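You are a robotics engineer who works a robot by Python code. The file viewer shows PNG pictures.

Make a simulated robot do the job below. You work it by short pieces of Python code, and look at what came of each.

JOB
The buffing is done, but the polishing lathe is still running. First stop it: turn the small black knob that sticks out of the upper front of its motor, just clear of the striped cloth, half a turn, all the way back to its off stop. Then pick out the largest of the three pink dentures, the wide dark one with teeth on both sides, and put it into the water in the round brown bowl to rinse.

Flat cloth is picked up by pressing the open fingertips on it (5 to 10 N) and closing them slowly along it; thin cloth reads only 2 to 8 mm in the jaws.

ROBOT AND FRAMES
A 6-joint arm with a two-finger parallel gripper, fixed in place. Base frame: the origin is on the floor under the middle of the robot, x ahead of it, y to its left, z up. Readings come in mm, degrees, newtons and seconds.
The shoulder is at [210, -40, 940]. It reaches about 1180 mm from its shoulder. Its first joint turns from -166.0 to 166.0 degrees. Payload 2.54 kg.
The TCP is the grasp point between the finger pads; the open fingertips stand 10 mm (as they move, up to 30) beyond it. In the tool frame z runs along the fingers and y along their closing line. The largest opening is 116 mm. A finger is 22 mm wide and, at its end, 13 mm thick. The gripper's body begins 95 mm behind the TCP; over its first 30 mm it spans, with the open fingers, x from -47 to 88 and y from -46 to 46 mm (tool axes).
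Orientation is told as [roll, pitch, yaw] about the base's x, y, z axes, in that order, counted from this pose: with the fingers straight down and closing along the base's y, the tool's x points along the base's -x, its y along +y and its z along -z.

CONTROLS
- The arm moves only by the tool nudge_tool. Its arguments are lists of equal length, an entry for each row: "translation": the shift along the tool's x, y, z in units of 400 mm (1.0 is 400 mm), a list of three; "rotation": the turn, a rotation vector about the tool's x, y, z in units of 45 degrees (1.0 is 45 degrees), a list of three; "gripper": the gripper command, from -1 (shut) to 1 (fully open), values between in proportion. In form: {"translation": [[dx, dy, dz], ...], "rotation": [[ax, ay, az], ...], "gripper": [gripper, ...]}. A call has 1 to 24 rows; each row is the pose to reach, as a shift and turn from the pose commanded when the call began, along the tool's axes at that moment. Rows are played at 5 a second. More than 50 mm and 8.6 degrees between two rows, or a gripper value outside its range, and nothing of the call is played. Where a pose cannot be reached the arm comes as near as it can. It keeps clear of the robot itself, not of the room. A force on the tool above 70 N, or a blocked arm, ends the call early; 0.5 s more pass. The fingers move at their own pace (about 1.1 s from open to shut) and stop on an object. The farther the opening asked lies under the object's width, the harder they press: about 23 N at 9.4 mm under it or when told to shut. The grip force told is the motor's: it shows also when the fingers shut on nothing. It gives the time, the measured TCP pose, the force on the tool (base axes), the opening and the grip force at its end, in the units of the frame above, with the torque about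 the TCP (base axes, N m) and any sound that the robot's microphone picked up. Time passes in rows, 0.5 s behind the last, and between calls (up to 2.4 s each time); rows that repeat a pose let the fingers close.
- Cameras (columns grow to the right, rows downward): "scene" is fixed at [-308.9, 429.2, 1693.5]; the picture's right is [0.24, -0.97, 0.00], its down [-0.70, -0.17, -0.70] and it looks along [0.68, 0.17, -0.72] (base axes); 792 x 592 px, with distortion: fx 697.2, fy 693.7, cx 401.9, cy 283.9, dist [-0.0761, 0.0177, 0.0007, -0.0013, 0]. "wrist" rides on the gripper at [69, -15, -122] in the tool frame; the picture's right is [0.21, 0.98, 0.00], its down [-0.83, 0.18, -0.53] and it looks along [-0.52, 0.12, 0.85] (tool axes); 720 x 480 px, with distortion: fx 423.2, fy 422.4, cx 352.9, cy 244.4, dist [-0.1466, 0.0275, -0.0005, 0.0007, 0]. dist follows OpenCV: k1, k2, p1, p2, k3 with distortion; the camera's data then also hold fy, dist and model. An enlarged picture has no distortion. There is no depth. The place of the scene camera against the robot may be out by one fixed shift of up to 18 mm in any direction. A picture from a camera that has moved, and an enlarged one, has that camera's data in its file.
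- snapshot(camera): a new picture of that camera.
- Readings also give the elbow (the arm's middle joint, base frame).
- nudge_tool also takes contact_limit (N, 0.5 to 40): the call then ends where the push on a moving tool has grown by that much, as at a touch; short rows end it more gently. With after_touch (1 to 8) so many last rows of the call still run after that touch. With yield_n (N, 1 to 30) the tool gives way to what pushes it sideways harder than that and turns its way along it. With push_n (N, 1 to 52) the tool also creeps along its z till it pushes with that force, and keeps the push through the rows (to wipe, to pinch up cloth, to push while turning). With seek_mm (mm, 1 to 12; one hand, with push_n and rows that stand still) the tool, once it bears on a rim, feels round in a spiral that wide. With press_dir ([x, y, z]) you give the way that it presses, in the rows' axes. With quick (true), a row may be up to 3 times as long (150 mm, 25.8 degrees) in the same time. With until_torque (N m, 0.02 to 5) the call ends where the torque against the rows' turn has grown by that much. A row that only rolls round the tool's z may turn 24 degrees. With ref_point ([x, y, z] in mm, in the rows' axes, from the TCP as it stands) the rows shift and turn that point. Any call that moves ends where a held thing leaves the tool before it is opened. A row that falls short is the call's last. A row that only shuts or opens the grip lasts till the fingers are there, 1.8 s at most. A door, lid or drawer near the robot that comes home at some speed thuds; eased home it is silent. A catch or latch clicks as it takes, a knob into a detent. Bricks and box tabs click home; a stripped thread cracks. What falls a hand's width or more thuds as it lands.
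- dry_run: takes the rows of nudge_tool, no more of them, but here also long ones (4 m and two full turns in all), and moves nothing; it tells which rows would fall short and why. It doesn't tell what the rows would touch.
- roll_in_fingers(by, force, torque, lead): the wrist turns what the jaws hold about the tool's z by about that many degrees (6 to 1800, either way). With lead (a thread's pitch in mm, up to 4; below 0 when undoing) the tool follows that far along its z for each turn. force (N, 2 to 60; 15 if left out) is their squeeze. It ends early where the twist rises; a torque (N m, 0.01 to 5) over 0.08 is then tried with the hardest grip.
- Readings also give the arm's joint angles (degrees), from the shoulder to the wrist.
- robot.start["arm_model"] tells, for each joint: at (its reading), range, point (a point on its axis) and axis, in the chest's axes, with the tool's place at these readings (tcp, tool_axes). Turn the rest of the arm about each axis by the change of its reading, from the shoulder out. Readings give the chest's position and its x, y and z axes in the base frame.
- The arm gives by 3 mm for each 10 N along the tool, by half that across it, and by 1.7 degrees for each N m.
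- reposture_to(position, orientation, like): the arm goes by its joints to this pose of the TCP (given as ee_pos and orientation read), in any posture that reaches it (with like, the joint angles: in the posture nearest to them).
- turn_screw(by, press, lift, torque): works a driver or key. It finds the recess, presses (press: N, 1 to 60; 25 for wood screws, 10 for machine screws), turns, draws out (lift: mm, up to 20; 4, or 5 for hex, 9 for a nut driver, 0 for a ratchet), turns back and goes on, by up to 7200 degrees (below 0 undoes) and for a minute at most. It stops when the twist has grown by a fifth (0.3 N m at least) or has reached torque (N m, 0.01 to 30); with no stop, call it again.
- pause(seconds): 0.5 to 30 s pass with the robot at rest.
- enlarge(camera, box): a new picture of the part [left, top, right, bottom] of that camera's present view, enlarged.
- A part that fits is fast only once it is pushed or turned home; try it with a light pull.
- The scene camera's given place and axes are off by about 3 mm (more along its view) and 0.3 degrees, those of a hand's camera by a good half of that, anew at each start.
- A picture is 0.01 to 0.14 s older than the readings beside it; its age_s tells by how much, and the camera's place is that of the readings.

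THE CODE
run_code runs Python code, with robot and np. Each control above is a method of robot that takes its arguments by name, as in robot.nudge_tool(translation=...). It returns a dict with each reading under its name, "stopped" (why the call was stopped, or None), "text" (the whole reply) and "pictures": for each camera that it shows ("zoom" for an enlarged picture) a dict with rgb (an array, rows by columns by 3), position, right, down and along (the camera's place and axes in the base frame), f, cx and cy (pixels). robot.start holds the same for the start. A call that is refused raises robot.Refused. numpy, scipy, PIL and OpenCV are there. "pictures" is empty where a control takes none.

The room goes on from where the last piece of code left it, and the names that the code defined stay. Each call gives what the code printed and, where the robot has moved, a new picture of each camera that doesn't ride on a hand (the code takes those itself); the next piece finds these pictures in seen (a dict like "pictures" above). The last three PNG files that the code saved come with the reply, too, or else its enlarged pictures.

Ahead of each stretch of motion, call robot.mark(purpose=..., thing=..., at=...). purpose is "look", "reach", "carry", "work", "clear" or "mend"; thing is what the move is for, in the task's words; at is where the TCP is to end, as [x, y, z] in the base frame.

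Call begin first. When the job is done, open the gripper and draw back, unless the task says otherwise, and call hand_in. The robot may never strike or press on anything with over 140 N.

Request:
begin()

```text
The code runs in /workdir/runs/start0.
t: 0.0
ee_pos: [467.1, 241.1, 1214.3]
orientation: [0.1, 0.0, 0.0]
ft_force: [0.1, 0.5, -0.1]
wrist_torque: [0.02, 0.01, -0.01]
gripper_width: 116.0
grasp_force: 0.0
joint angles: [-47.5, -13.5, 0.0, 77.2, 0.0, 90.0, 47.5]
elbow: [141.6, -115.1, 1372.5]
chest position: [211.1, 0.5, 939.1]
chest axes: [[1.0, 0.0, -0.0005], [0.0, 1.0, -0.0002], [0.0005, 0.0002, 1.0]]
at 0 s; pictures: scene
```

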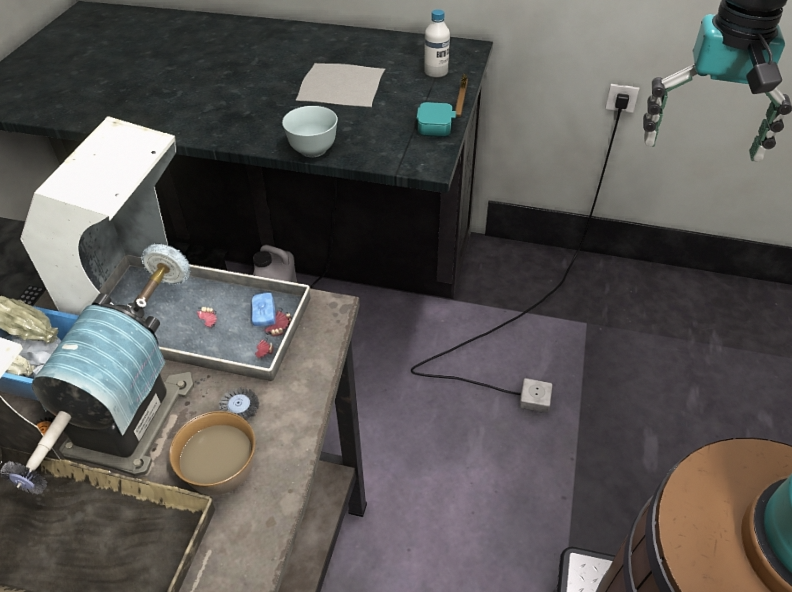

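```python
from PIL import Image
print(robot.start.keys())
print(robot.start['arm_model'])
def save(p,name): Image.fromarray(p['rgb']).save(name)
r=robot.enlarge(camera='scene',box=[0,220,330,500]); save(r['pictures']['zoom'],'a.png'); zA=r['pictures']['zoom']
print({k:v for k,v in zA.items() if k!='rgb'})
r=robot.enlarge(camera='scene',box=[80,265,210,365]); save(r['pictures']['zoom'],'b.png'); zB=r['pictures']['zoom']
r=robot.enlarge(camera='scene',box=[185,275,315,375]); save(r['pictures']['zoom'],'c.png'); zC=r['pictures']['zoom']
```

```text
dict_keys(['stopped', 'text', 't', 'ee_pos', 'orientation', 'ft_force', 'wrist_torque', 'gripper_width', 'grasp_force', 'joint angles', 'elbow', 'chest position', 'chest axes', 'pictures', 'arm_model'])
{'at': [-47.54, -13.45, 0.0, 77.22, 0.01, 89.96, 47.53], 'range': [[-164.0, 164.0], [-52.0, 84.0], [0.0, 0.0], [28.0, 167.0], [-164.0, 164.0], [-115.0, 115.0], [-172.0, 172.0]], 'point': [[-0.4, -40.1, -159.2], [-0.5, -40.2, 0.8], [-21.6, -63.1, 130.7], [-70.7, -116.7, 433.7], [189.2, 167.4, 521.2], [256.7, 241.2, 521.3], [256.8, 241.2, 456.3]], 'axis': [[0.0005, 0.0002, -1.0], [0.0, 0.0, 0.0], [0.0, 0.0, 0.0], [0.0, 0.0, 0.0], [0.675, 0.7378, 0.0005], [-0.7378, 0.675, -0.0001], [0.0009, 0.0009, -1.0]], 'slides': [False, False, False, False, False, False, False], 'tcp': [256.9, 241.4, 276.3], 'tool_axes': [[-1.0, -0.0002, -0.0009], [-0.0002, 1.0, 0.0009], [0.0009, 0.0009, -1.0]]}
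{'position': array([-308.9,  429.2, 1693.5]), 'right': array([ 0.2371, -0.9715,  0.    ]), 'down': array([-0.6966, -0.17  , -0.697 ]), 'along': array([ 0.6771,  0.1653, -0.7171]), 'f': 1415.8, 'cx': 888.8, 'cy': 133.9, 'age_s': 0.042}
at 3 s; pictures: a.png, b.png, c.png
```

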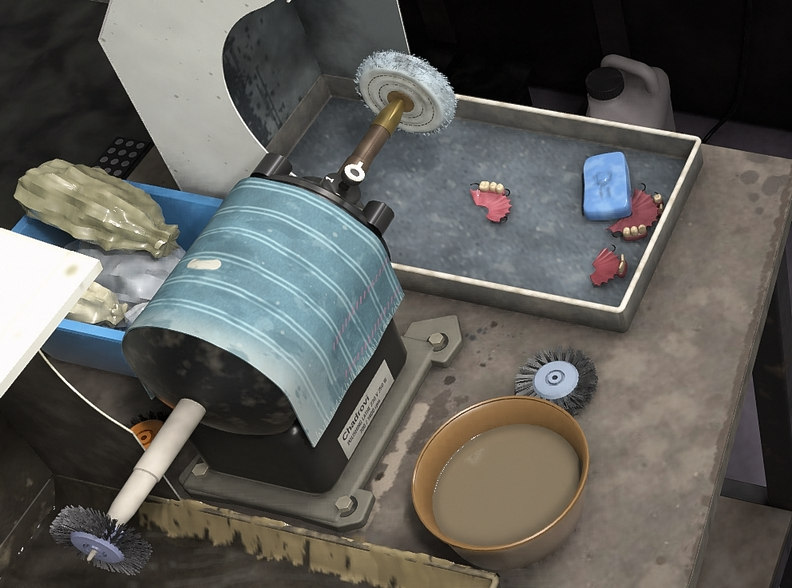

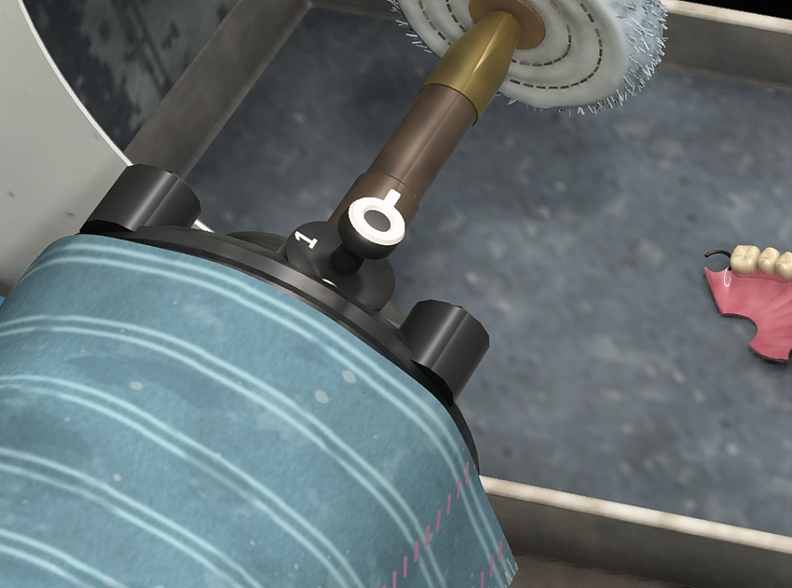

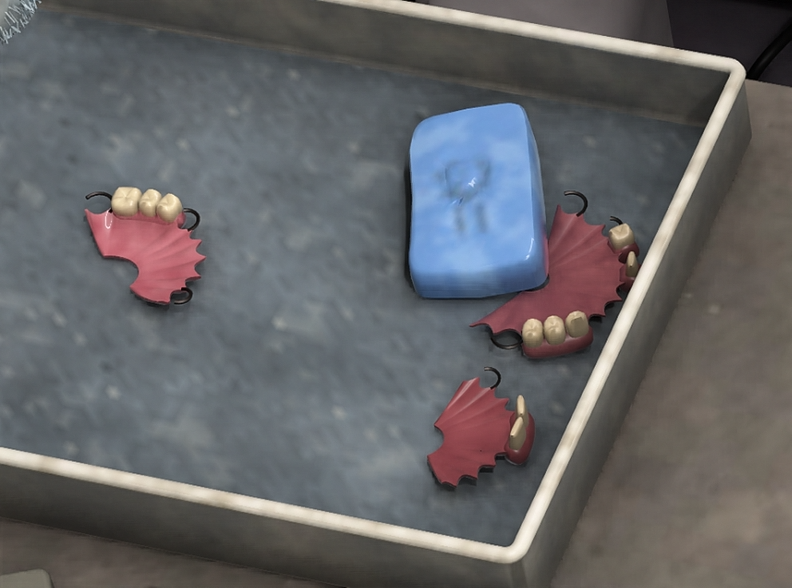

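```python
r=robot.enlarge(camera='scene',box=[115,285,170,326]); save(r['pictures']['zoom'],'a.png'); zK=r['pictures']['zoom']
r=robot.enlarge(camera='scene',box=[240,290,315,365]); save(r['pictures']['zoom'],'b.png'); zD=r['pictures']['zoom']
r=robot.snapshot(camera='wrist'); w0=r['pictures']['wrist']; save(w0,'c.png')
print({k:v for k,v in w0.items() if k!='rgb'})
s0=robot.start['pictures']['scene']
print({k:v for k,v in s0.items() if k!='rgb'})
print(r['text'])
```

```text
{'position': array([ 398.8,  226.9, 1336. ]), 'right': array([-2.140e-01,  9.769e-01,  7.000e-04]), 'down': array([0.8262, 0.1805, 0.5336]), 'along': array([ 0.5212,  0.1147, -0.8457]), 'f': 423.2, 'cx': 352.9, 'cy': 244.4, 'fy': 422.4, 'dist': array([-0.1466,  0.0275, -0.0005,  0.0007,  0.    ]), 'model': 'radial', 'age_s': 0.04}
{'position': array([-308.9,  429.2, 1693.5]), 'right': array([ 0.2371, -0.9715,  0.    ]), 'down': array([-0.6966, -0.17  , -0.697 ]), 'along': array([ 0.6771,  0.1653, -0.7171]), 'f': 697.2, 'cx': 401.9, 'cy': 283.9, 'fy': 693.7, 'dist': array([-0.0761,  0.0177,  0.0007, -0.0013,  0.    ]), 'model': 'radial', 'age_s': 0.023}
taken
at 6 s; pictures: a.png, b.png, c.png
```

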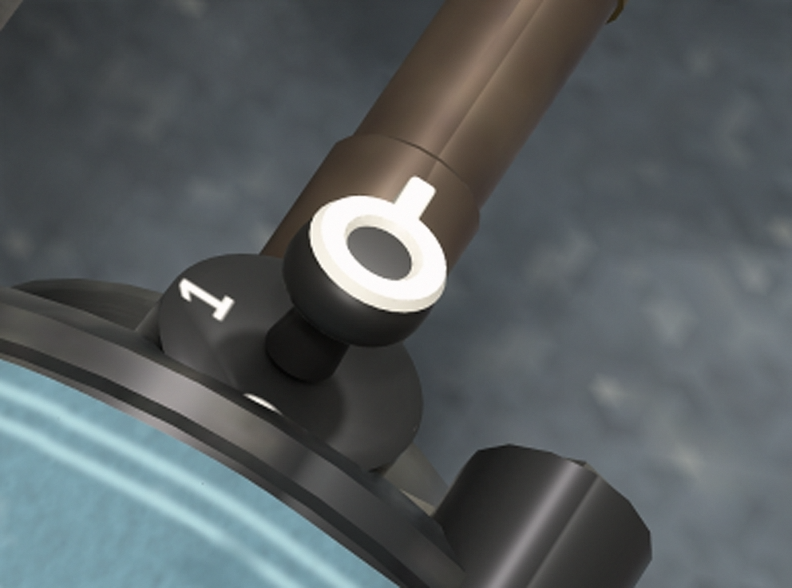

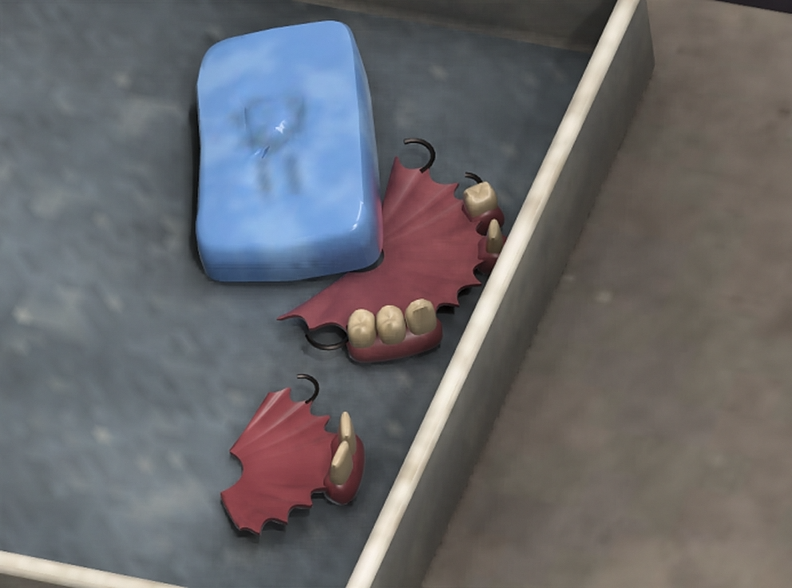

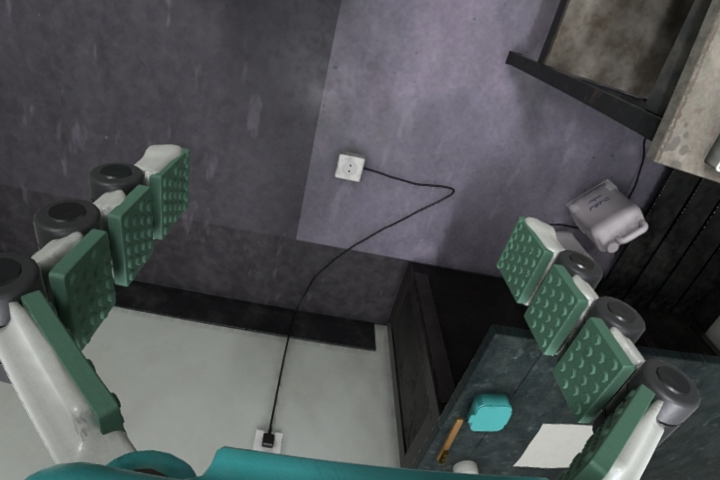

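```python
import cv2
from scipy.spatial.transform import Rotation as Rot
def ray(p,u,v):
    f=p['f']; fy=p.get('fy',f)
    if 'dist' in p and p['dist'] is not None:
        K=np.array([[f,0,p['cx']],[0,fy,p['cy']],[0,0,1]])
        x,y=cv2.undistortPointsIter(np.array([[[u,v]]],float),K,np.array(p['dist'],float),None,None,(3,100,1e-9))[0,0]
    else:
        x=(u-p['cx'])/f; y=(v-p['cy'])/fy
    d=x*np.array(p['right'])+y*np.array(p['down'])+np.array(p['along'])
    return np.array(p['position'],float),d/np.linalg.norm(d)
def atz(p,u,v,z):
    o,d=ray(p,u,v); return o+d*(z-o[2])/d[2]
def proj(p,X):
    X=np.atleast_2d(np.array(X,float))-p['position']
    C=np.stack([X@p['right'],X@p['down'],X@p['along']],1)
    f=p['f']; fy=p.get('fy',f)
    K=np.array([[f,0,p['cx']],[0,fy,p['cy']],[0,0,1]])
    D=np.array(p['dist'],float) if 'dist' in p else np.zeros(5)
    return cv2.projectPoints(C,np.zeros(3),np.zeros(3),K,D)[0][:,0]
def tri(*obs):
    A=np.zeros((3,3));b=np.zeros(3);rs=[]
    for p,u,v in obs:
        o,d=ray(p,u,v);M=np.eye(3)-np.outer(d,d);A+=M;b+=M@o;rs.append((o,M))
    X=np.linalg.solve(A,b)
    return X,[round(float(np.linalg.norm(M@(X-o))),1) for o,M in rs]
np.set_printoptions(precision=3,suppress=True)
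r=robot.enlarge(camera='wrist',box=[600,100,720,200]); zw=r['pictures']['zoom']; save(zw,'a.png')
r=robot.enlarge(camera='scene',box=[270,260,390,350]); zs=r['pictures']['zoom']; save(zs,'b.png')
print(tri((s0,358,297),(w0,648,158)))
print(tri((s0,537,391),(w0,350,166)))
```

```text
(array([504.032, 706.851, 773.798]), [4.3, 4.3])
(array([887.528, 328.188,  86.45 ]), [3.3, 3.3])
at 9 s; pictures: a.png, b.png
```

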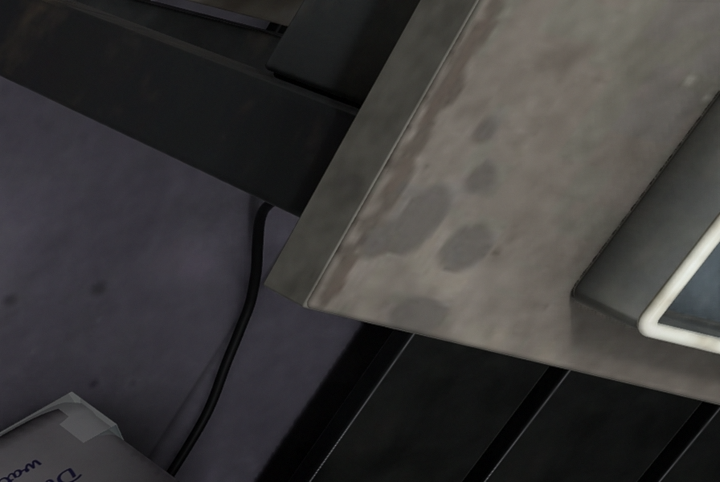

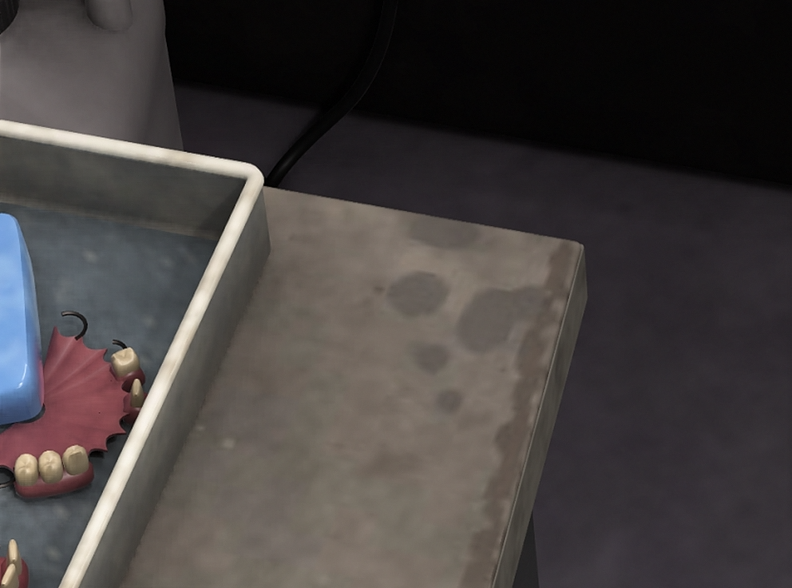

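```python
pairs0=[((582,243),(305,305)),((417,293),(466,248)),((431,357),(481,177)),((448,400),(484,130)),((256,173),(647,329)),((270,252),(572,293))]
for a,b in pairs0: print(tri((zs,*a),(zw,*b)))
for z in (780,790,800):
    print(z,'denture',atz(zD,420,260,z+5),'bowl',atz(zA,501,472,z+60), 'edge',atz(s0,358,297,z),atz(s0,277,590,z))
for z in (950,980,1000,1020,1050):
    print(z,atz(zK,378,253,z))
```

```text
(array([501.759, 707.28 , 781.547]), [0.5, 0.5])
(array([472.511, 745.833, 782.623]), [0.9, 0.9])
(array([450.917, 734.972, 782.68 ]), [0.8, 0.8])
(array([437.58 , 726.056, 782.393]), [0.8, 0.8])
(array([479.113, 791.597, 812.61 ]), [1.3, 1.3])
(array([478.149, 790.3  , 782.568]), [1.4, 1.4])
780 denture [406.887 819.52  785.   ] bowl [121.744 806.715 840.   ] edge [502.967 708.486 780.   ] [-23.308 664.916 780.   ]
790 denture [399.008 815.224 795.   ] bowl [116.699 802.292 850.   ] edge [494.08  705.429 790.   ] [-26.434 662.336 790.   ]
800 denture [391.129 810.927 805.   ] bowl [111.653 797.869 860.   ] edge [485.192 702.371 800.   ] [-29.561 659.755 800.   ]
950 [265.464 961.829 950.   ]
980 [242.288 940.337 980.   ]
1000 [ 226.838  926.01  1000.   ]
1020 [ 211.388  911.682 1020.   ]
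1050 [ 188.212  890.191 1050.   ]
at 9 s; pictures: none, as the robot has not moved
```

```python
def ring_fit(p,thr=170,roi=None):
    g=p['rgb'].min(2)
    m=(g>thr).astype(np.uint8)
    if roi is not None:
        mm=np.zeros_like(m); mm[roi[1]:roi[3],roi[0]:roi[2]]=1; m*=mm
    cs,h=cv2.findContours(m,cv2.RETR_CCOMP,cv2.CHAIN_APPROX_NONE)
    cs=sorted(cs,key=len,reverse=True)[:2]
    out=[]
    for c in cs:
        pts=c[:,0].astype(np.float32); keep=np.ones(len(pts),bool)
        for it in range(12):
            e=cv2.fitEllipse(pts[keep]); a=np.radians(e[2]); d=pts-e[0]
            x=(d[:,0]*np.cos(a)+d[:,1]*np.sin(a))/(e[1][0]/2); y=(-d[:,0]*np.sin(a)+d[:,1]*np.cos(a))/(e[1][1]/2)
            res=np.hypot(x,y)-1
            keep=res<max(0.015,1.5*res[keep].std())
        out.append((e,pts[keep]))
    return out
def circle_normals(p,pts):
    D=np.array([ray(p,u,v)[1] for u,v in pts]); m=D.mean(0); m/=np.linalg.norm(m)
    e1=np.cross(m,[0,0,1.]); e1/=np.linalg.norm(e1); e2=np.cross(m,e1); B=np.array([e1,e2,m])
    C=D@B.T; xy=C[:,:2]/C[:,2:]; s=np.abs(xy).max(); x,y=(xy/s).T
    q=np.linalg.svd(np.stack([x*x,x*y,y*y,x,y,np.ones_like(x)],1),full_matrices=False)[2][-1]
    Q=np.array([[q[0],q[1]/2,q[3]/2*s],[q[1]/2,q[2],q[4]/2*s],[q[3]/2*s,q[4]/2*s,q[5]*s*s]])
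    w,V=np.linalg.eigh(Q)
    if (w>0).sum()==1: w,V=np.linalg.eigh(-Q)
    l3,l2,l1=w
    ns=[]
    for sg in (1,-1):
        n=np.sqrt((l1-l2)/(l1-l3))*V[:,2]*sg+np.sqrt((l2-l3)/(l1-l3))*V[:,0]
        n=n@B
        ns.append(n if n@m<0 else -n)
    return ns
for e,pts in ring_fit(zK,roi=[290,160,470,330]):
    print(e,circle_normals(zK,pts))
print(zK['f'])
r=robot.enlarge(camera='scene',box=[600,0,792,180]); save(r['pictures']['zoom'],'a.png')
r=robot.enlarge(camera='scene',box=[0,100,260,340]); zH=r['pictures']['zoom']; save(zH,'b.png')
r=robot.enlarge(camera='scene',box=[150,385,290,495]); zBowl=r['pictures']['zoom']; save(zBowl,'c.png')
```

```text
((378.4781494140625, 252.7158966064453), (100.2582778930664, 144.70411682128906), 120.9935073852539) [array([ 0.225, -0.604,  0.765]), array([-0.974, -0.091,  0.206])]
((379.6669921875, 251.83419799804688), (43.890968322753906, 72.34622955322266), 122.73448181152344) [array([ 0.339, -0.593,  0.731]), array([-0.993, -0.014,  0.116])]
9752.6
at 12 s; pictures: a.png, b.png, c.png
```

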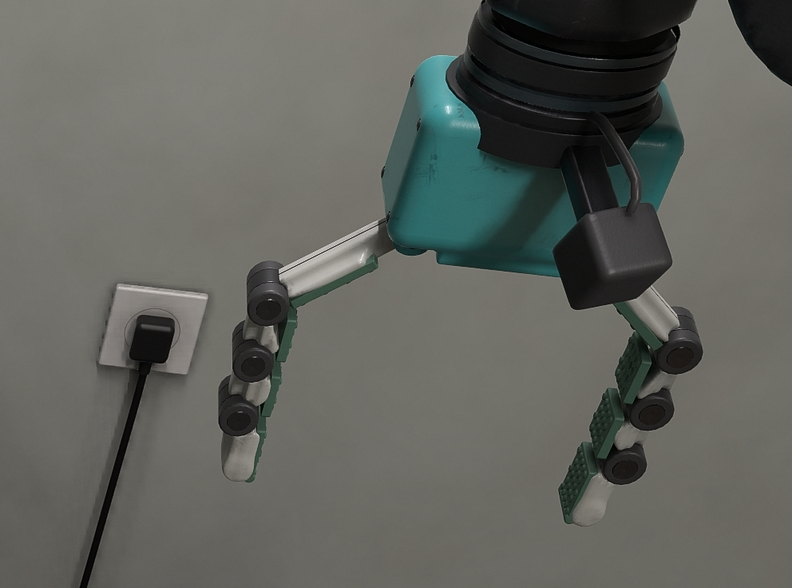

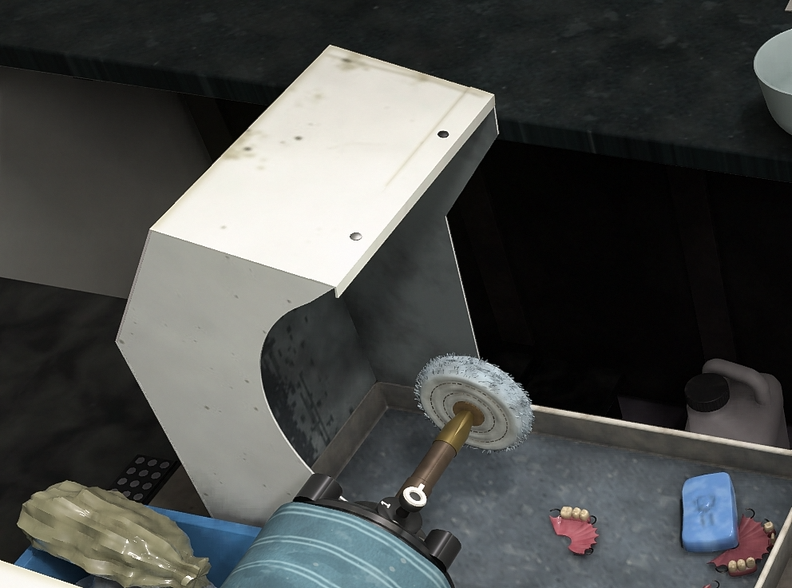

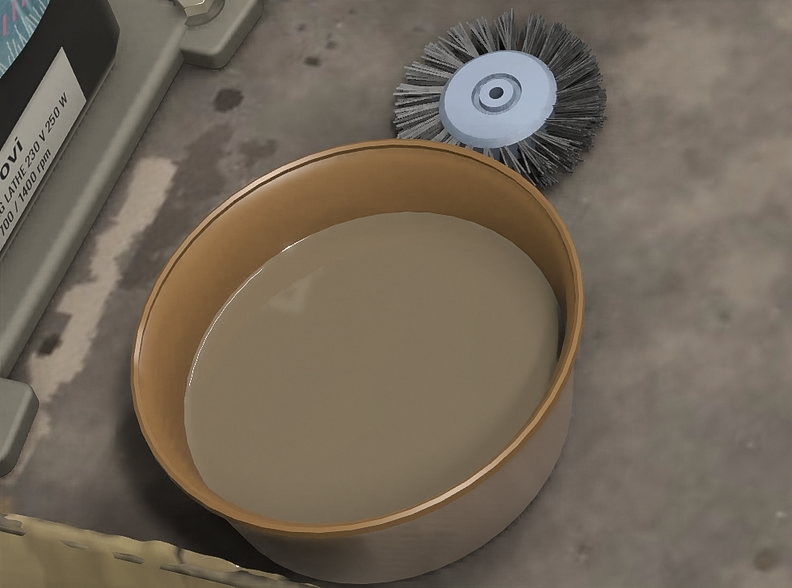

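```python
b1=atz(zA,345,504,797);b2=atz(zA,200,467,797);b3=atz(zA,437,340,797)
print(b1,b2,b3)
ax=(b3-b1);ax/=np.linalg.norm(ax);print('axis',ax,np.degrees(np.arctan2(ax[1],ax[0])))
mid=(b1+b2)/2; lat=np.cross([0,0,1],ax)
def atplane(p,u,v,P,n):
    o,d=ray(p,u,v); return o+d*((P-o)@n)/(d@n)
for nm,uv in dict(wheel=(400,103),shaftL=(190,410),tipL=(90,558),shaftR=(355,168)).items():
    print(nm,atplane(zA,*uv,mid,lat))
# tray rim corners
for uv in [(698,141),(622,309),(323,77)]: print('tray',atz(zA,*uv,812.6))
# hood near side plane
hp=atz(zA,622,309,812.6)
for uv in [(335,288),(151,231),(118,343)]: print('hood',atplane(zH,*uv,hp,ax))
```

```text
[ 93.777 921.669 797.   ] [  95.918 1037.608  797.   ] [238.742 922.671 797.   ]
axis [ 1.     0.007 -0.   ] 0.39568292574514036
wheel [359.452 981.466 925.031]
shaftL [ 72.765 979.486 926.059]
tipL [-31.286 978.768 925.446]
shaftR [288.312 980.975 925.826]
tray [475.497 790.28  812.6  ]
tray [290.136 788.171 812.6  ]
tray [ 471.336 1145.559  812.6  ]
hood [ 288.803  981.221 1092.633]
hood [ 288.062 1088.494 1113.493]
hood [ 287.61  1153.883 1015.267]
at 12 s; pictures: none, as the robot has not moved
```

```python
from scipy.spatial.transform import Slerp, RotationSpline
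from scipy.interpolate import CubicSpline, PchipInterpolator
R0=np.diag([-1.,1,-1])
def Rof(o): return Rot.from_euler('xyz',o,degrees=True).as_matrix()@R0
def oof(R): return Rot.from_matrix(R@R0.T).as_euler('xyz',degrees=True)
def unit(v): v=np.array(v,float); return v/np.linalg.norm(v)
def frame(z,xh):
    z=unit(z); x=unit(np.array(xh,float)-z*(z@np.array(xh,float))); return np.stack([x,np.cross(z,x),z],1)
def Rz(a): return Rot.from_euler('z',a,degrees=True).as_matrix()
def gcmd(w): return float(np.clip(2*w/116-1,-1,1))
cmd=dict(p=np.array(robot.start['ee_pos'],float),R=Rof(robot.start['orientation']),w=116.)
def rows(Ps,Rs,Ws):
    T=[(cmd['R'].T@(p-cmd['p'])/400).tolist() for p in Ps]
    A=[(Rot.from_matrix(cmd['R'].T@R).as_rotvec(degrees=True)/45).tolist() for R in Rs]
    return dict(translation=T,rotation=A,gripper=[gcmd(w) for w in Ws])
def ease(n):
    t=np.arange(1,n+1)/n; return 0.5-0.5*np.cos(np.pi*t)
def bez(C,s):
    C=[np.array(c,float) for c in C]
    while len(C)>1: C=[a+(b-a)*s for a,b in zip(C[:-1],C[1:])]
    return C[0]
def plan(p,R=None,w=None,via=(),vmax=45,amax=8,nmin=3,rwin=(0,1),wwin=(0,1)):
    R=cmd['R'] if R is None else R; w=cmd['w'] if w is None else w
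    rv=Rot.from_matrix(cmd['R'].T@R).as_rotvec()
    for n in range(nmin,25):
        s=ease(n)
        Ps=[bez([cmd['p'],*via,p],k) for k in s]
        sr=np.clip((s-rwin[0])/(rwin[1]-rwin[0]),0,1); sw=np.clip((s-wwin[0])/(wwin[1]-wwin[0]),0,1)
        Rs=[cmd['R']@Rot.from_rotvec(rv*k).as_matrix() for k in sr]
        Ws=[cmd['w']+(w-cmd['w'])*k for k in sw]
        dp=np.linalg.norm(np.diff([cmd['p']]+Ps,axis=0),axis=1).max(); da=np.degrees(np.linalg.norm(rv))*np.diff(np.r_[0,sr]).max()
        if dp<=vmax and da<=amax: return Ps,Rs,Ws
    raise ValueError(('too long',dp,da))
def show(r):
    print({k:r[k] for k in ('t','stopped','ee_pos','orientation','ft_force','wrist_torque','gripper_width','grasp_force','joint angles') if k in r})
def play(Ps,Rs,Ws,**kw):
    global last
    r=robot.nudge_tool(**rows(Ps,Rs,Ws),**kw); last=r
    if r['stopped'] is None: cmd.update(p=np.array(Ps[-1],float),R=Rs[-1],w=Ws[-1])
    else:
        cmd.update(p=np.array(r['ee_pos'],float),R=Rof(r['orientation']),w=Ws[-1]); print(r['text'])
    show(r); return r
def dry(Ps,Rs,Ws=None):
    Ws=Ws or [cmd['w']]*len(Ps)
    r=robot.dry_run(**rows(Ps,Rs,Ws)); print(r['text']); return r
K0=np.array([231,930,995.]); n0=unit([0.28,-0.56,0.78])
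Rk=frame(-n0,[-1,0,0]); print(oof(Rk))
P1=K0+n0*85
pl=plan(P1,Rk,44,via=[K0+n0*230]); print(len(pl[0]))
r=dry(*pl)
r=dry([P1,K0+n0*20,K0+n0*20,K0+n0*20],[Rk,Rk,Rk@Rz(-90),Rk@Rz(-170)])
```

```text
[36.791 13.144  9.652]
Traceback (most recent call last):
  File "code7", line 50, in <module>
    pl=plan(P1,Rk,44,via=[K0+n0*230]); print(len(pl[0]))
  File "code7", line 34, in plan
    raise ValueError(('too long',dp,da))
ValueError: ('too long', np.float64(52.943603542990694), np.float64(2.545602873257972))
at 12 s; pictures: none, as the robot has not moved
```

```python
def ease(n,ramp=0.25):
    t=(np.arange(400)+.5)/400; v=np.minimum(1,np.minimum(t,1-t)/ramp); v=np.sin(v*np.pi/2)
    c=np.r_[0,np.cumsum(v)]/v.sum(); return np.interp(np.arange(1,n+1)/n,np.linspace(0,1,401),c)
def plan(p,R=None,w=None,via=(),vmax=45,amax=8,nmin=3,rwin=(0,1),wwin=(0,1)):
    R=cmd['R'] if R is None else R; w=cmd['w'] if w is None else w
    rv=Rot.from_matrix(cmd['R'].T@R).as_rotvec()
    uu=np.linspace(0,1,201); C=np.array([bez([cmd['p'],*via,p],k) for k in uu])
    L=np.r_[0,np.cumsum(np.linalg.norm(np.diff(C,axis=0),axis=1)+1e-9)]; L/=L[-1]
    for n in range(nmin,25):
        s=ease(n)
        Ps=[bez([cmd['p'],*via,p],k) for k in np.interp(s,L,uu)]
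        sr=np.clip((s-rwin[0])/(rwin[1]-rwin[0]),0,1); sw=np.clip((s-wwin[0])/(wwin[1]-wwin[0]),0,1)
        Rs=[cmd['R']@Rot.from_rotvec(rv*k).as_matrix() for k in sr]
        Ws=[cmd['w']+(w-cmd['w'])*k for k in sw]
        dp=np.linalg.norm(np.diff([cmd['p']]+Ps,axis=0),axis=1).max(); da=np.degrees(np.linalg.norm(rv))*np.diff(np.r_[0,sr]).max()
        if dp<=vmax and da<=amax: return Ps,Rs,Ws
    raise ValueError(('too long',dp,da))
pl=plan(P1,Rk,44,via=[K0+n0*230]); print(len(pl[0]))
r=dry(*pl)
r=dry([P1,K0+n0*20,K0+n0*20,K0+n0*20],[Rk,Rk,Rk@Rz(-90),Rk@Rz(-170)])
print(r)
```

```text
20
every row is in reach
every row is in reach
{'stopped': None, 'text': 'every row is in reach', 'every row is in reach': '', 'pictures': {}}
at 15 s; pictures: scene
```

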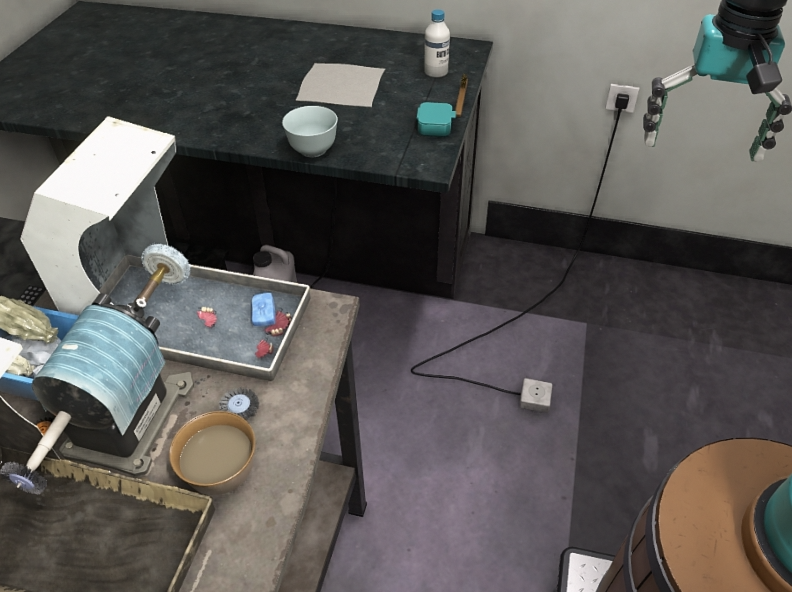

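```python
robot.mark(purpose='reach',thing='small black knob of the polishing lathe',at=(K0+n0*20).tolist())
r=play(*pl)
w1=robot.snapshot(camera='wrist')['pictures']['wrist']; save(w1,'a.png')
def zoom(cam,X,hw,name=None):
    p=robot.snapshot(camera=cam)['pictures'][cam]; u,v=proj(p,X)[0]; H,W=p['rgb'].shape[:2]; hh=hw*H/W
    u=np.clip(u,hw,W-hw); v=np.clip(v,hh,H-hh)
    z=robot.enlarge(camera=cam,box=[int(u-hw),int(v-hh),int(u+hw),int(v+hh)])['pictures']['zoom']
    if name: save(z,name)
    return z
zK1=zoom('wrist',K0,75,'b.png')
```

```text
{'t': 20.2, 'stopped': None, 'ee_pos': [255.3, 883.1, 1060.8], 'orientation': [36.7, 13.2, 9.6], 'ft_force': [0.5, 0.3, 0.4], 'wrist_torque': [0.01, 0.01, 0.0], 'gripper_width': 44.1, 'grasp_force': 0.2, 'joint angles': [-81.8, 41.9, 0.0, 92.3, 24.6, 59.0, 69.7]}
at 21 s; pictures: scene, a.png, b.png
```

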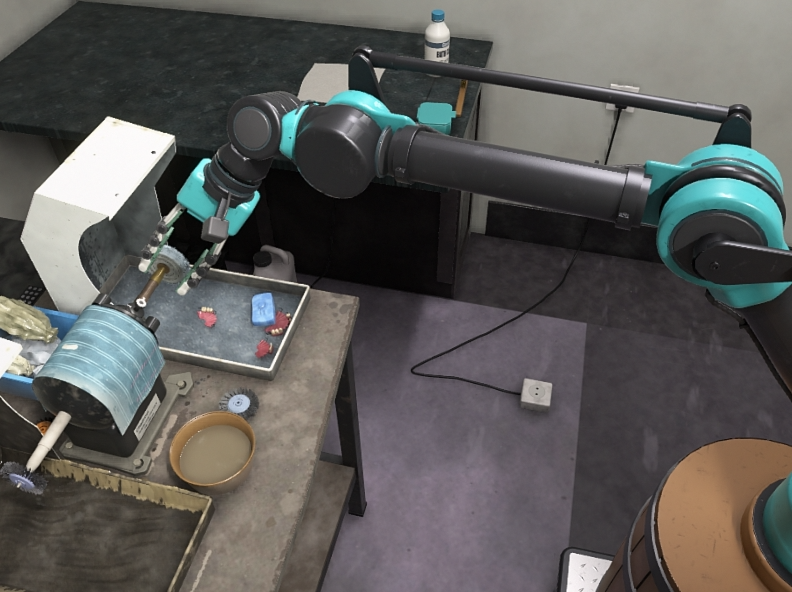

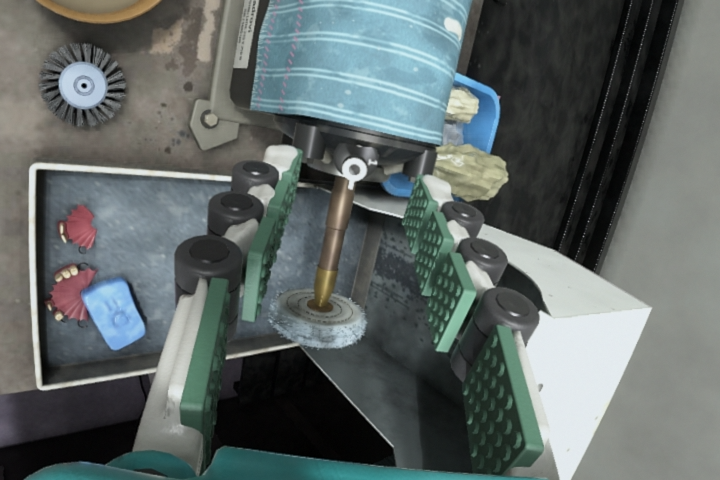

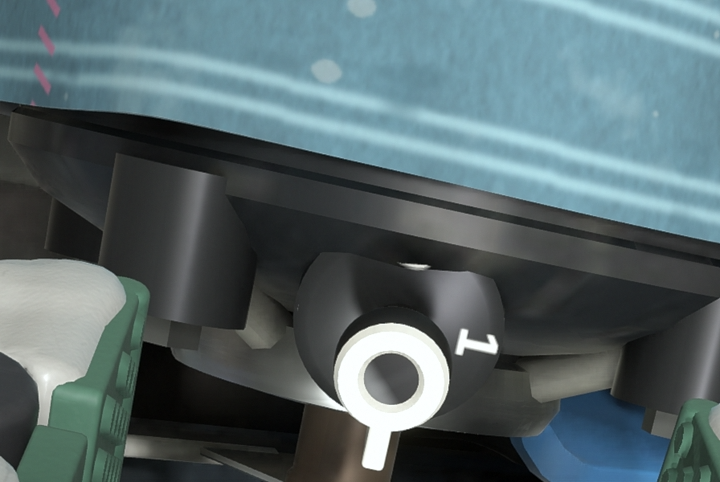

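```python
def enl(cam,box,name=None):
    z=robot.enlarge(camera=cam,box=box)['pictures']['zoom']
    if name: save(z,name)
    return z
zK1=enl('wrist',[316,141,394,193],'a.png')
zF1=enl('scene',[120,225,230,307],'b.png')
zD1=enl('wrist',[10,200,226,344],'c.png')
r1=last
for e,pts in ring_fit(zK1,roi=[230,140,470,450]):
    print(e,circle_normals(zK1,pts))
    print(tri((zK,379,252),(zK1,*e[0])))
```

```text
((359.12091064453125, 269.7988586425781), (205.48887634277344, 217.60671997070312), 76.52845001220703) [array([ 0.256, -0.518,  0.816]), array([-0.433, -0.685,  0.586])]
(array([245.295, 945.423, 979.911]), [4.2, 4.2])
((356.68255615234375, 268.6472473144531), (106.90289306640625, 113.87852478027344), 86.06138610839844) [array([ 0.279, -0.547,  0.789]), array([-0.454, -0.65 ,  0.609])]
(array([245.277, 945.366, 979.855]), [4.1, 4.1])
at 24 s; pictures: a.png, b.png, c.png
```

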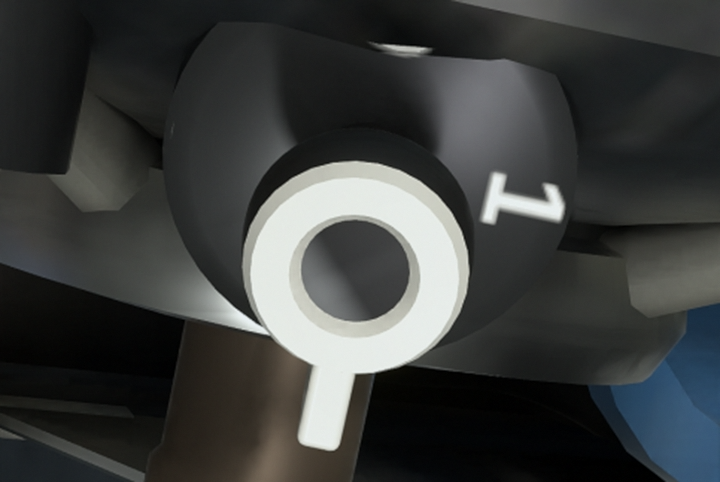

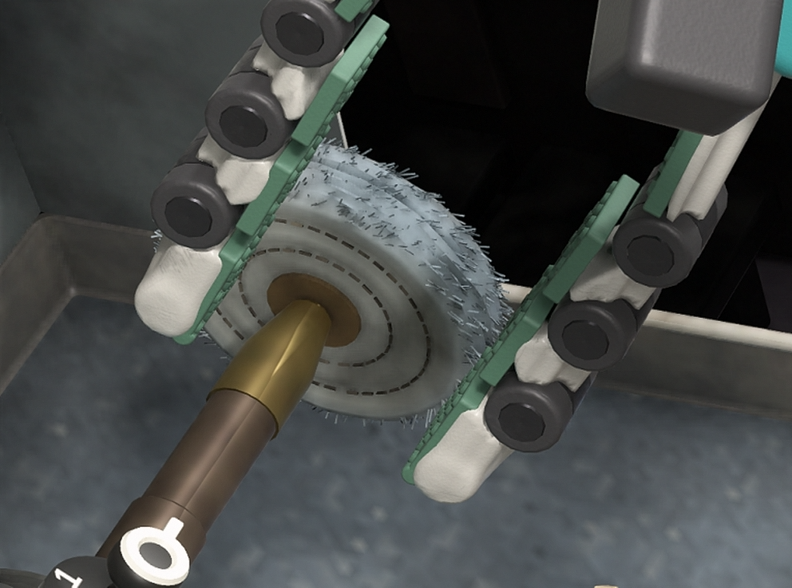

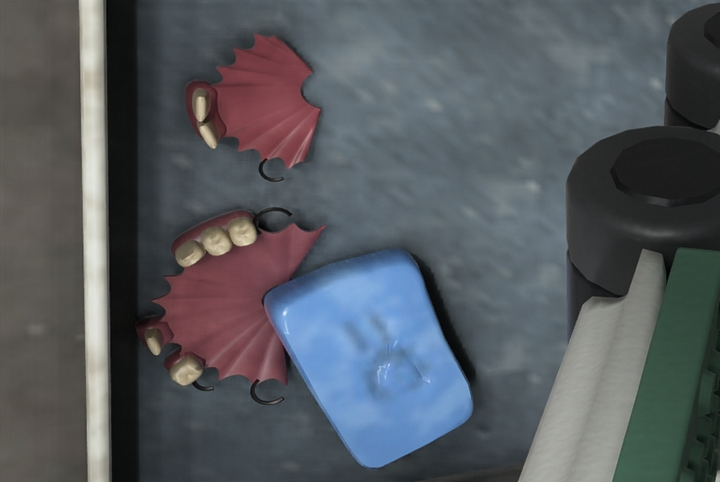

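```python
zL1=enl('wrist',[160,135,340,285],'a.png')
zR1=enl('wrist',[385,165,565,325],'b.png')
zT1=enl('wrist',[20,35,250,188],'c.png')
print(zL1['rgb'].shape,zR1['rgb'].shape)
```

```text
(482, 720, 3) (482, 720, 3)
at 27 s; pictures: a.png, b.png, c.png
```

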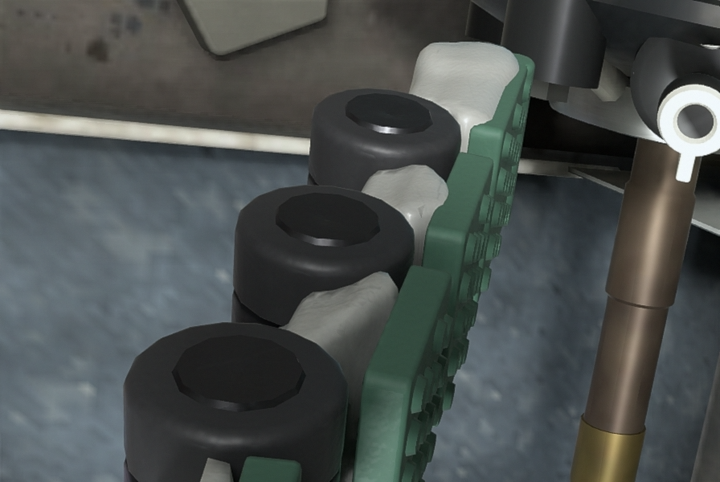

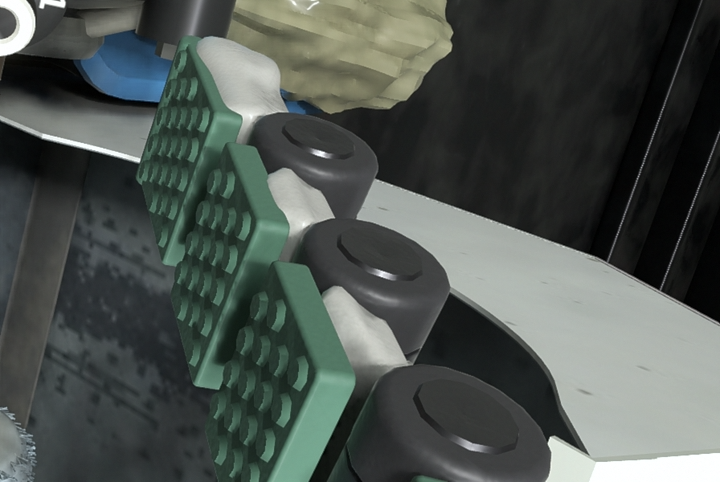

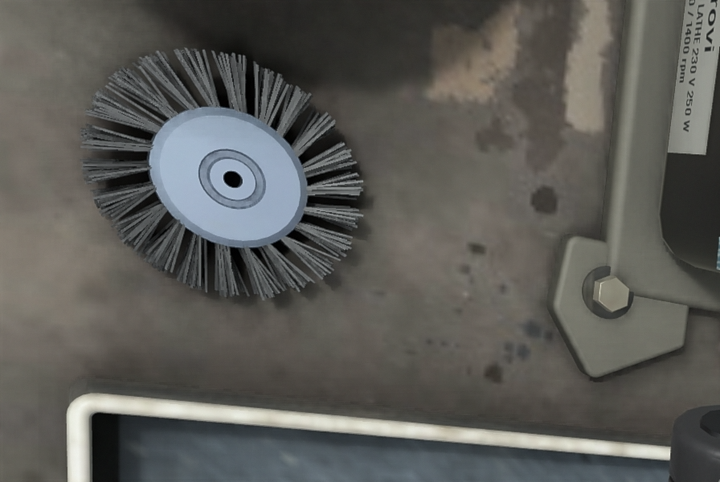

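```python
from scipy.optimize import least_squares
def isscene(p): return abs(p['position'][2]-1693.5)<1
CAL=np.zeros(12)
def cor(p,c=None):
    c=CAL if c is None else c
    q=dict(p); B=np.array([p['right'],p['down'],p['along']]).T
    k=c[:6] if isscene(p) else c[6:]
    q['position']=np.array(p['position'])+B@k[:3]
    B2=B@Rot.from_rotvec(k[3:],degrees=True).as_matrix()
    q['right'],q['down'],q['along']=B2.T
    return q
OBS={
'L1':[(zL1,388,111),(zF1,521,419)],'L2':[(zL1,327,216),(zF1,585,335)],'L3':[(zL1,239,369),(zF1,650,254)],
'R1':[(zR1,319,136),(zF1,188,215)],'R2':[(zR1,381,251),(zF1,243,124)],'R3':[(zR1,468,413),(zF1,299,34)],
'brush':[(zT1,232,179),(zBowl,497,93)],'st1':[(zT1,543,199),(zBowl,228,100)],'st2':[(zT1,477,248),(zBowl,312,61)],
'knob':[(zK1,356,270),(zK,379.5,251)],'ptr':[(zK1,318,448),(zK,425,181)],'one':[(zK1,493,198),(zK,225,307)],
'dtip':[(zD1,326,226),(zD,279,318)],'dtip2':[(zD1,285,385),(zD,397,157)],
'bc':[(zs,582,243),(zw,305,305)],'s1':[(zs,417,293),(zw,466,248)],'s2':[(zs,431,357),(zw,481,177)],'s3':[(zs,448,400),(zw,484,130)],
'tc':[(zs,256,173),(zw,647,329),(w1,40,387)],'tc2':[(zT1,80,404),(zC,513,556)],
}
def tool(X,r): return Rof(r['orientation']).T@(np.array(X)-np.array(r['ee_pos']))
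def bundle():
    global CAL,PT
    names=list(OBS); X0=np.array([tri(*OBS[n])[0] for n in names])
    def res(v):
        c=v[:12]; X=dict(zip(names,v[12:].reshape(-1,3))); out=[c[:3]/10,c[3:6]/0.25,c[6:9]/1.5,c[9:]/0.15]
        for n in names:
            for p,u,w in OBS[n]:
                q=cor(p,c); dist=np.linalg.norm(X[n]-q['position']); sg=np.hypot(1.5,0.15*p['f']/dist)
                out.append((proj(q,X[n])[0]-[u,w])/sg)
        for i in '123':
            a,b=tool(X['L'+i],r1),tool(X['R'+i],r1); out.append(np.array([a[0]-b[0],a[1]+b[1],a[2]-b[2]])/0.4)
        out.append([(tool(X['L1'],r1)[0]-tool(X['L3'],r1)[0])/0.3])
        zs_=np.array([X[n][2] for n in ('st1','st2','s1','s2','s3')]); out.append((zs_-zs_.mean())/0.3)
        return np.concatenate(out)
    s=least_squares(res,np.r_[CAL,X0.ravel()]); CAL=s.x[:12]; PT=dict(zip(names,s.x[12:].reshape(-1,3)))
    sd=np.sqrt(np.diag(np.linalg.inv(s.jac.T@s.jac)))
    print('cost',s.cost,'cal',CAL,'sd',sd[:12])
    for i,n in enumerate(names): print(n,PT[n],sd[12+3*i:15+3*i],tool(PT[n],r1) if n[0] in 'LRkpo' else '')
bundle()
print(cor(s0)['position']-s0['position'])
def T(*obs): return tri(*[(cor(p),u,v) for p,u,v in obs])
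for o in [((zL1,526,57),(zF1,408,479)),((zR1,187,38),(zF1,184,342))]:
    X,e=T(*o); print('pad tip',tool(X,r1),e)
```

```text
cost 7.9688578176378275 cal [ -4.464  -1.489 -11.271  -0.127   0.067   0.274  -2.619  -0.253  -0.357
  -0.04    0.001   0.052] sd [2.359 2.54  3.367 0.134 0.144 0.095 0.41  1.437 1.477 0.12  0.116 0.059]
L1 [ 241.715  854.204 1041.389] [1.5   1.043 1.672] [ 13.3   -34.806   2.814]
L2 [ 248.353  840.052 1060.332] [1.5   1.007 1.629] [ 13.551 -35.289 -21.74 ]
L3 [ 255.209  826.371 1078.23 ] [1.494 0.952 1.541] [ 13.279 -35.997 -45.276]
R1 [ 241.762  910.855 1081.838] [1.497 1.26  1.515] [13.293 34.803  2.878]
R2 [ 248.422  897.583 1101.292] [1.491 1.233 1.452] [ 13.497  35.333 -21.589]
R3 [ 255.246  884.954 1120.158] [1.485 1.178 1.376] [ 13.305  36.044 -45.283]
brush [229.599 829.438 789.147] [1.717 1.112 2.589] 
st1 [216.117 914.147 775.987] [1.765 1.274 2.436] 
st2 [235.331 895.342 775.993] [1.75  1.236 2.436] 
knob [247.459 953.408 972.715] [1.564 1.38  1.934] [-24.003   5.924 110.237]
ptr [259.665 955.71  969.879] [1.571 1.406 1.967] [-36.741   6.156 110.318]
one [242.367 970.21  965.499] [1.573 1.44  1.967] [-23.491  15.387 126.685]
dtip [381.82  849.105 784.386] [1.999 1.268 3.002] 
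dtip2 [432.373 840.118 785.332] [2.276 1.299 3.26 ] 
bc [504.433 711.887 775.031] [2.036 1.352 2.427] 
s1 [474.89  751.131 776.032] [2.014 1.244 2.431] 
s2 [453.019 740.213 776.03 ] [1.983 1.214 2.43 ] 
s3 [439.402 731.07  775.973] [1.964 1.194 2.429] 
tc [481.434 797.258 806.778] [1.993 1.245 2.486] 
tc2 [290.602 797.18  805.781] [1.698 1.066 2.546] 
[-7.653  2.727  9.12 ]
pad tip [ 11.505 -23.881  30.619] [0.5, 0.5]
pad tip [11.229 23.32  30.53 ] [0.1, 0.1]
at 27 s; pictures: none, as the robot has not moved
```

```python
def circ(C,n,r,N=360):
    F=frame(n,[1,0,0]); t=np.linspace(0,2*np.pi,N); return C+r*(np.outer(np.cos(t),F[:,0])+np.outer(np.sin(t),F[:,1]))
def cres(p,pts,C,n,r):
    q=cor(p); return np.array([np.linalg.norm(atplane(q,u,v,C,n)-C)-r for u,v in pts])
dial_w=[(163,140),(170,200),(195,260),(240,315),(185,65),(218,22),(577,150),(572,200),(545,270),(500,315),(460,340),(555,75)]
dial_s=[(160,315),(170,285),(200,260),(240,254),(280,260),(405,343),(420,385),(421,415),(405,450),(380,468)]
print(zK1['rgb'][270,235:320:4].min(1), zK['rgb'][260:320:3,365].min(1))
ew=ring_fit(zK1,thr=222,roi=[230,140,470,450]); es=ring_fit(zK,thr=246,roi=[290,160,470,330])
for e,pts in ew: print(e,circle_normals(cor(zK1),pts))
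for e,pts in es: print(e,circle_normals(cor(zK),pts))
def nof(a,b): a,b=np.radians([a,b]); return np.array([np.sin(a),-np.cos(a)*np.sin(b),np.cos(a)*np.cos(b)])
def res(v):
    C=v[:3]; n=nof(v[3],v[4])
    return np.r_[cres(zK1,ew[0][1][::25],C,n,v[5]),cres(zK1,ew[1][1][::20],C,n,v[6]),cres(zK,es[0][1][::15],C,n,v[5]),cres(zK,es[1][1][::12],C,n,v[6]),
                 cres(zK1,dial_w,C-n*v[7],n,v[8]),cres(zK,dial_s,C-n*v[7],n,v[8])]
s=least_squares(res,np.r_[PT['knob'],18,35,7,4,17,15],loss='soft_l1',f_scale=0.2); print(s.x,s.fun.std())
K=s.x[:3]; nK=nof(*s.x[3:5]); print(K,nK); kv=s.x
def overlay(p,curves,name,gam=1.0):
    im=(255*(p['rgb']/255.)**gam).astype(np.uint8).copy(); q=cor(p)
    for c,col in curves: cv2.polylines(im,[np.round(proj(q,c)*16).astype(np.int32)],False,col,1,cv2.LINE_AA,4)
    Image.fromarray(im).save(name)
cv=[(circ(K,nK,kv[5]),(255,0,0)),(circ(K,nK,kv[6]),(255,0,0)),(circ(K-nK*kv[7],nK,kv[8]),(0,255,0)),(circ(K-nK*kv[7],nK,4),(0,255,0)),(circ(K-nK*5,nK,8.5),(255,255,0))]
overlay(zK1,cv,'a.png',0.6); overlay(zK,cv,'b.png',0.6)
```

```text
[ 54  53 139 146 225 228 229 229 227 227 228 228 229 231 191 189 190 111
 111 109 104 100] [114 118 107 231 252 251 250 250 251 243 225 227 225 221 211  50  60  54
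  47  41]
((354.3271179199219, 275.05364990234375), (192.7076416015625, 206.14712524414062), 98.92684173583984) [array([ 0.296, -0.598,  0.744]), array([-0.476, -0.595,  0.648])]
((354.1244812011719, 275.7221984863281), (125.21121978759766, 133.77549743652344), 99.71076965332031) [array([ 0.294, -0.602,  0.742]), array([-0.473, -0.592,  0.652])]
((382.797607421875, 247.56387329101562), (84.22683715820312, 133.3889617919922), 122.02552032470703) [array([ 0.307, -0.596,  0.742]), array([-0.989, -0.034,  0.141])]
((383.0776062011719, 247.5641326904297), (57.483516693115234, 89.50047302246094), 122.86656951904297) [array([ 0.294, -0.609,  0.737]), array([-0.987, -0.031,  0.159])]
[247.852 953.262 972.804  17.585  38.866   6.552   4.336  19.122  14.168] 0.09347387312129928
[247.852 953.262 972.804] [ 0.302 -0.598  0.742]
at 27 s; pictures: a.png, b.png
```

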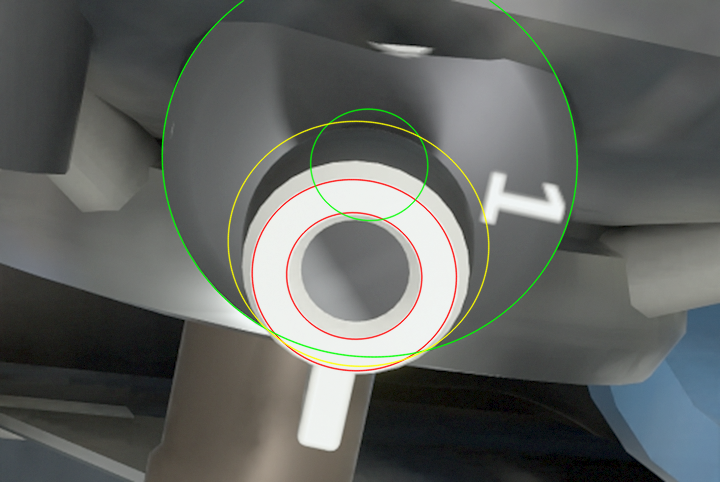

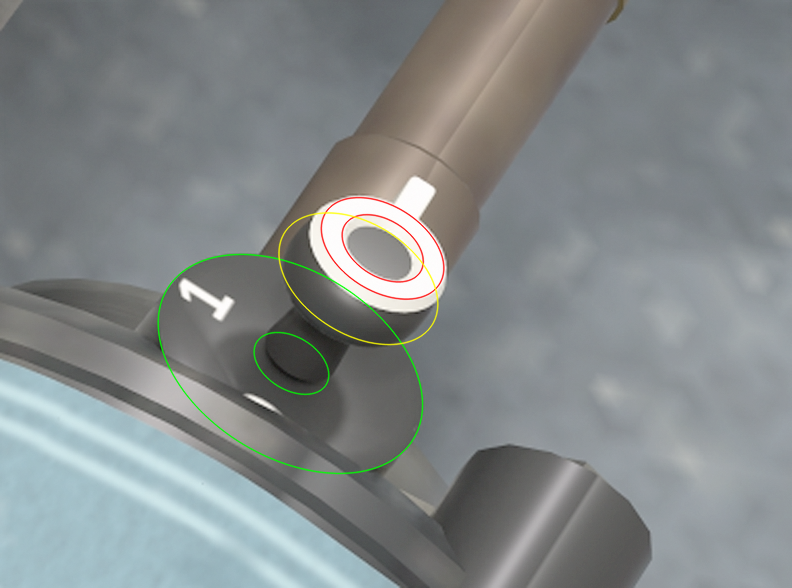

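```python
zM1=enl('wrist',[265,95,445,215]); zMs=enl('scene',[85,280,175,347])
cv=[(circ(K-nK*10,nK,22),(255,0,0)),(circ(K-nK*5.5,nK,7.75),(255,255,0))]
overlay(zM1,cv,'a.png',0.6); overlay(zMs,cv,'b.png',0.6)
```

```text
at 30 s; pictures: a.png, b.png
```

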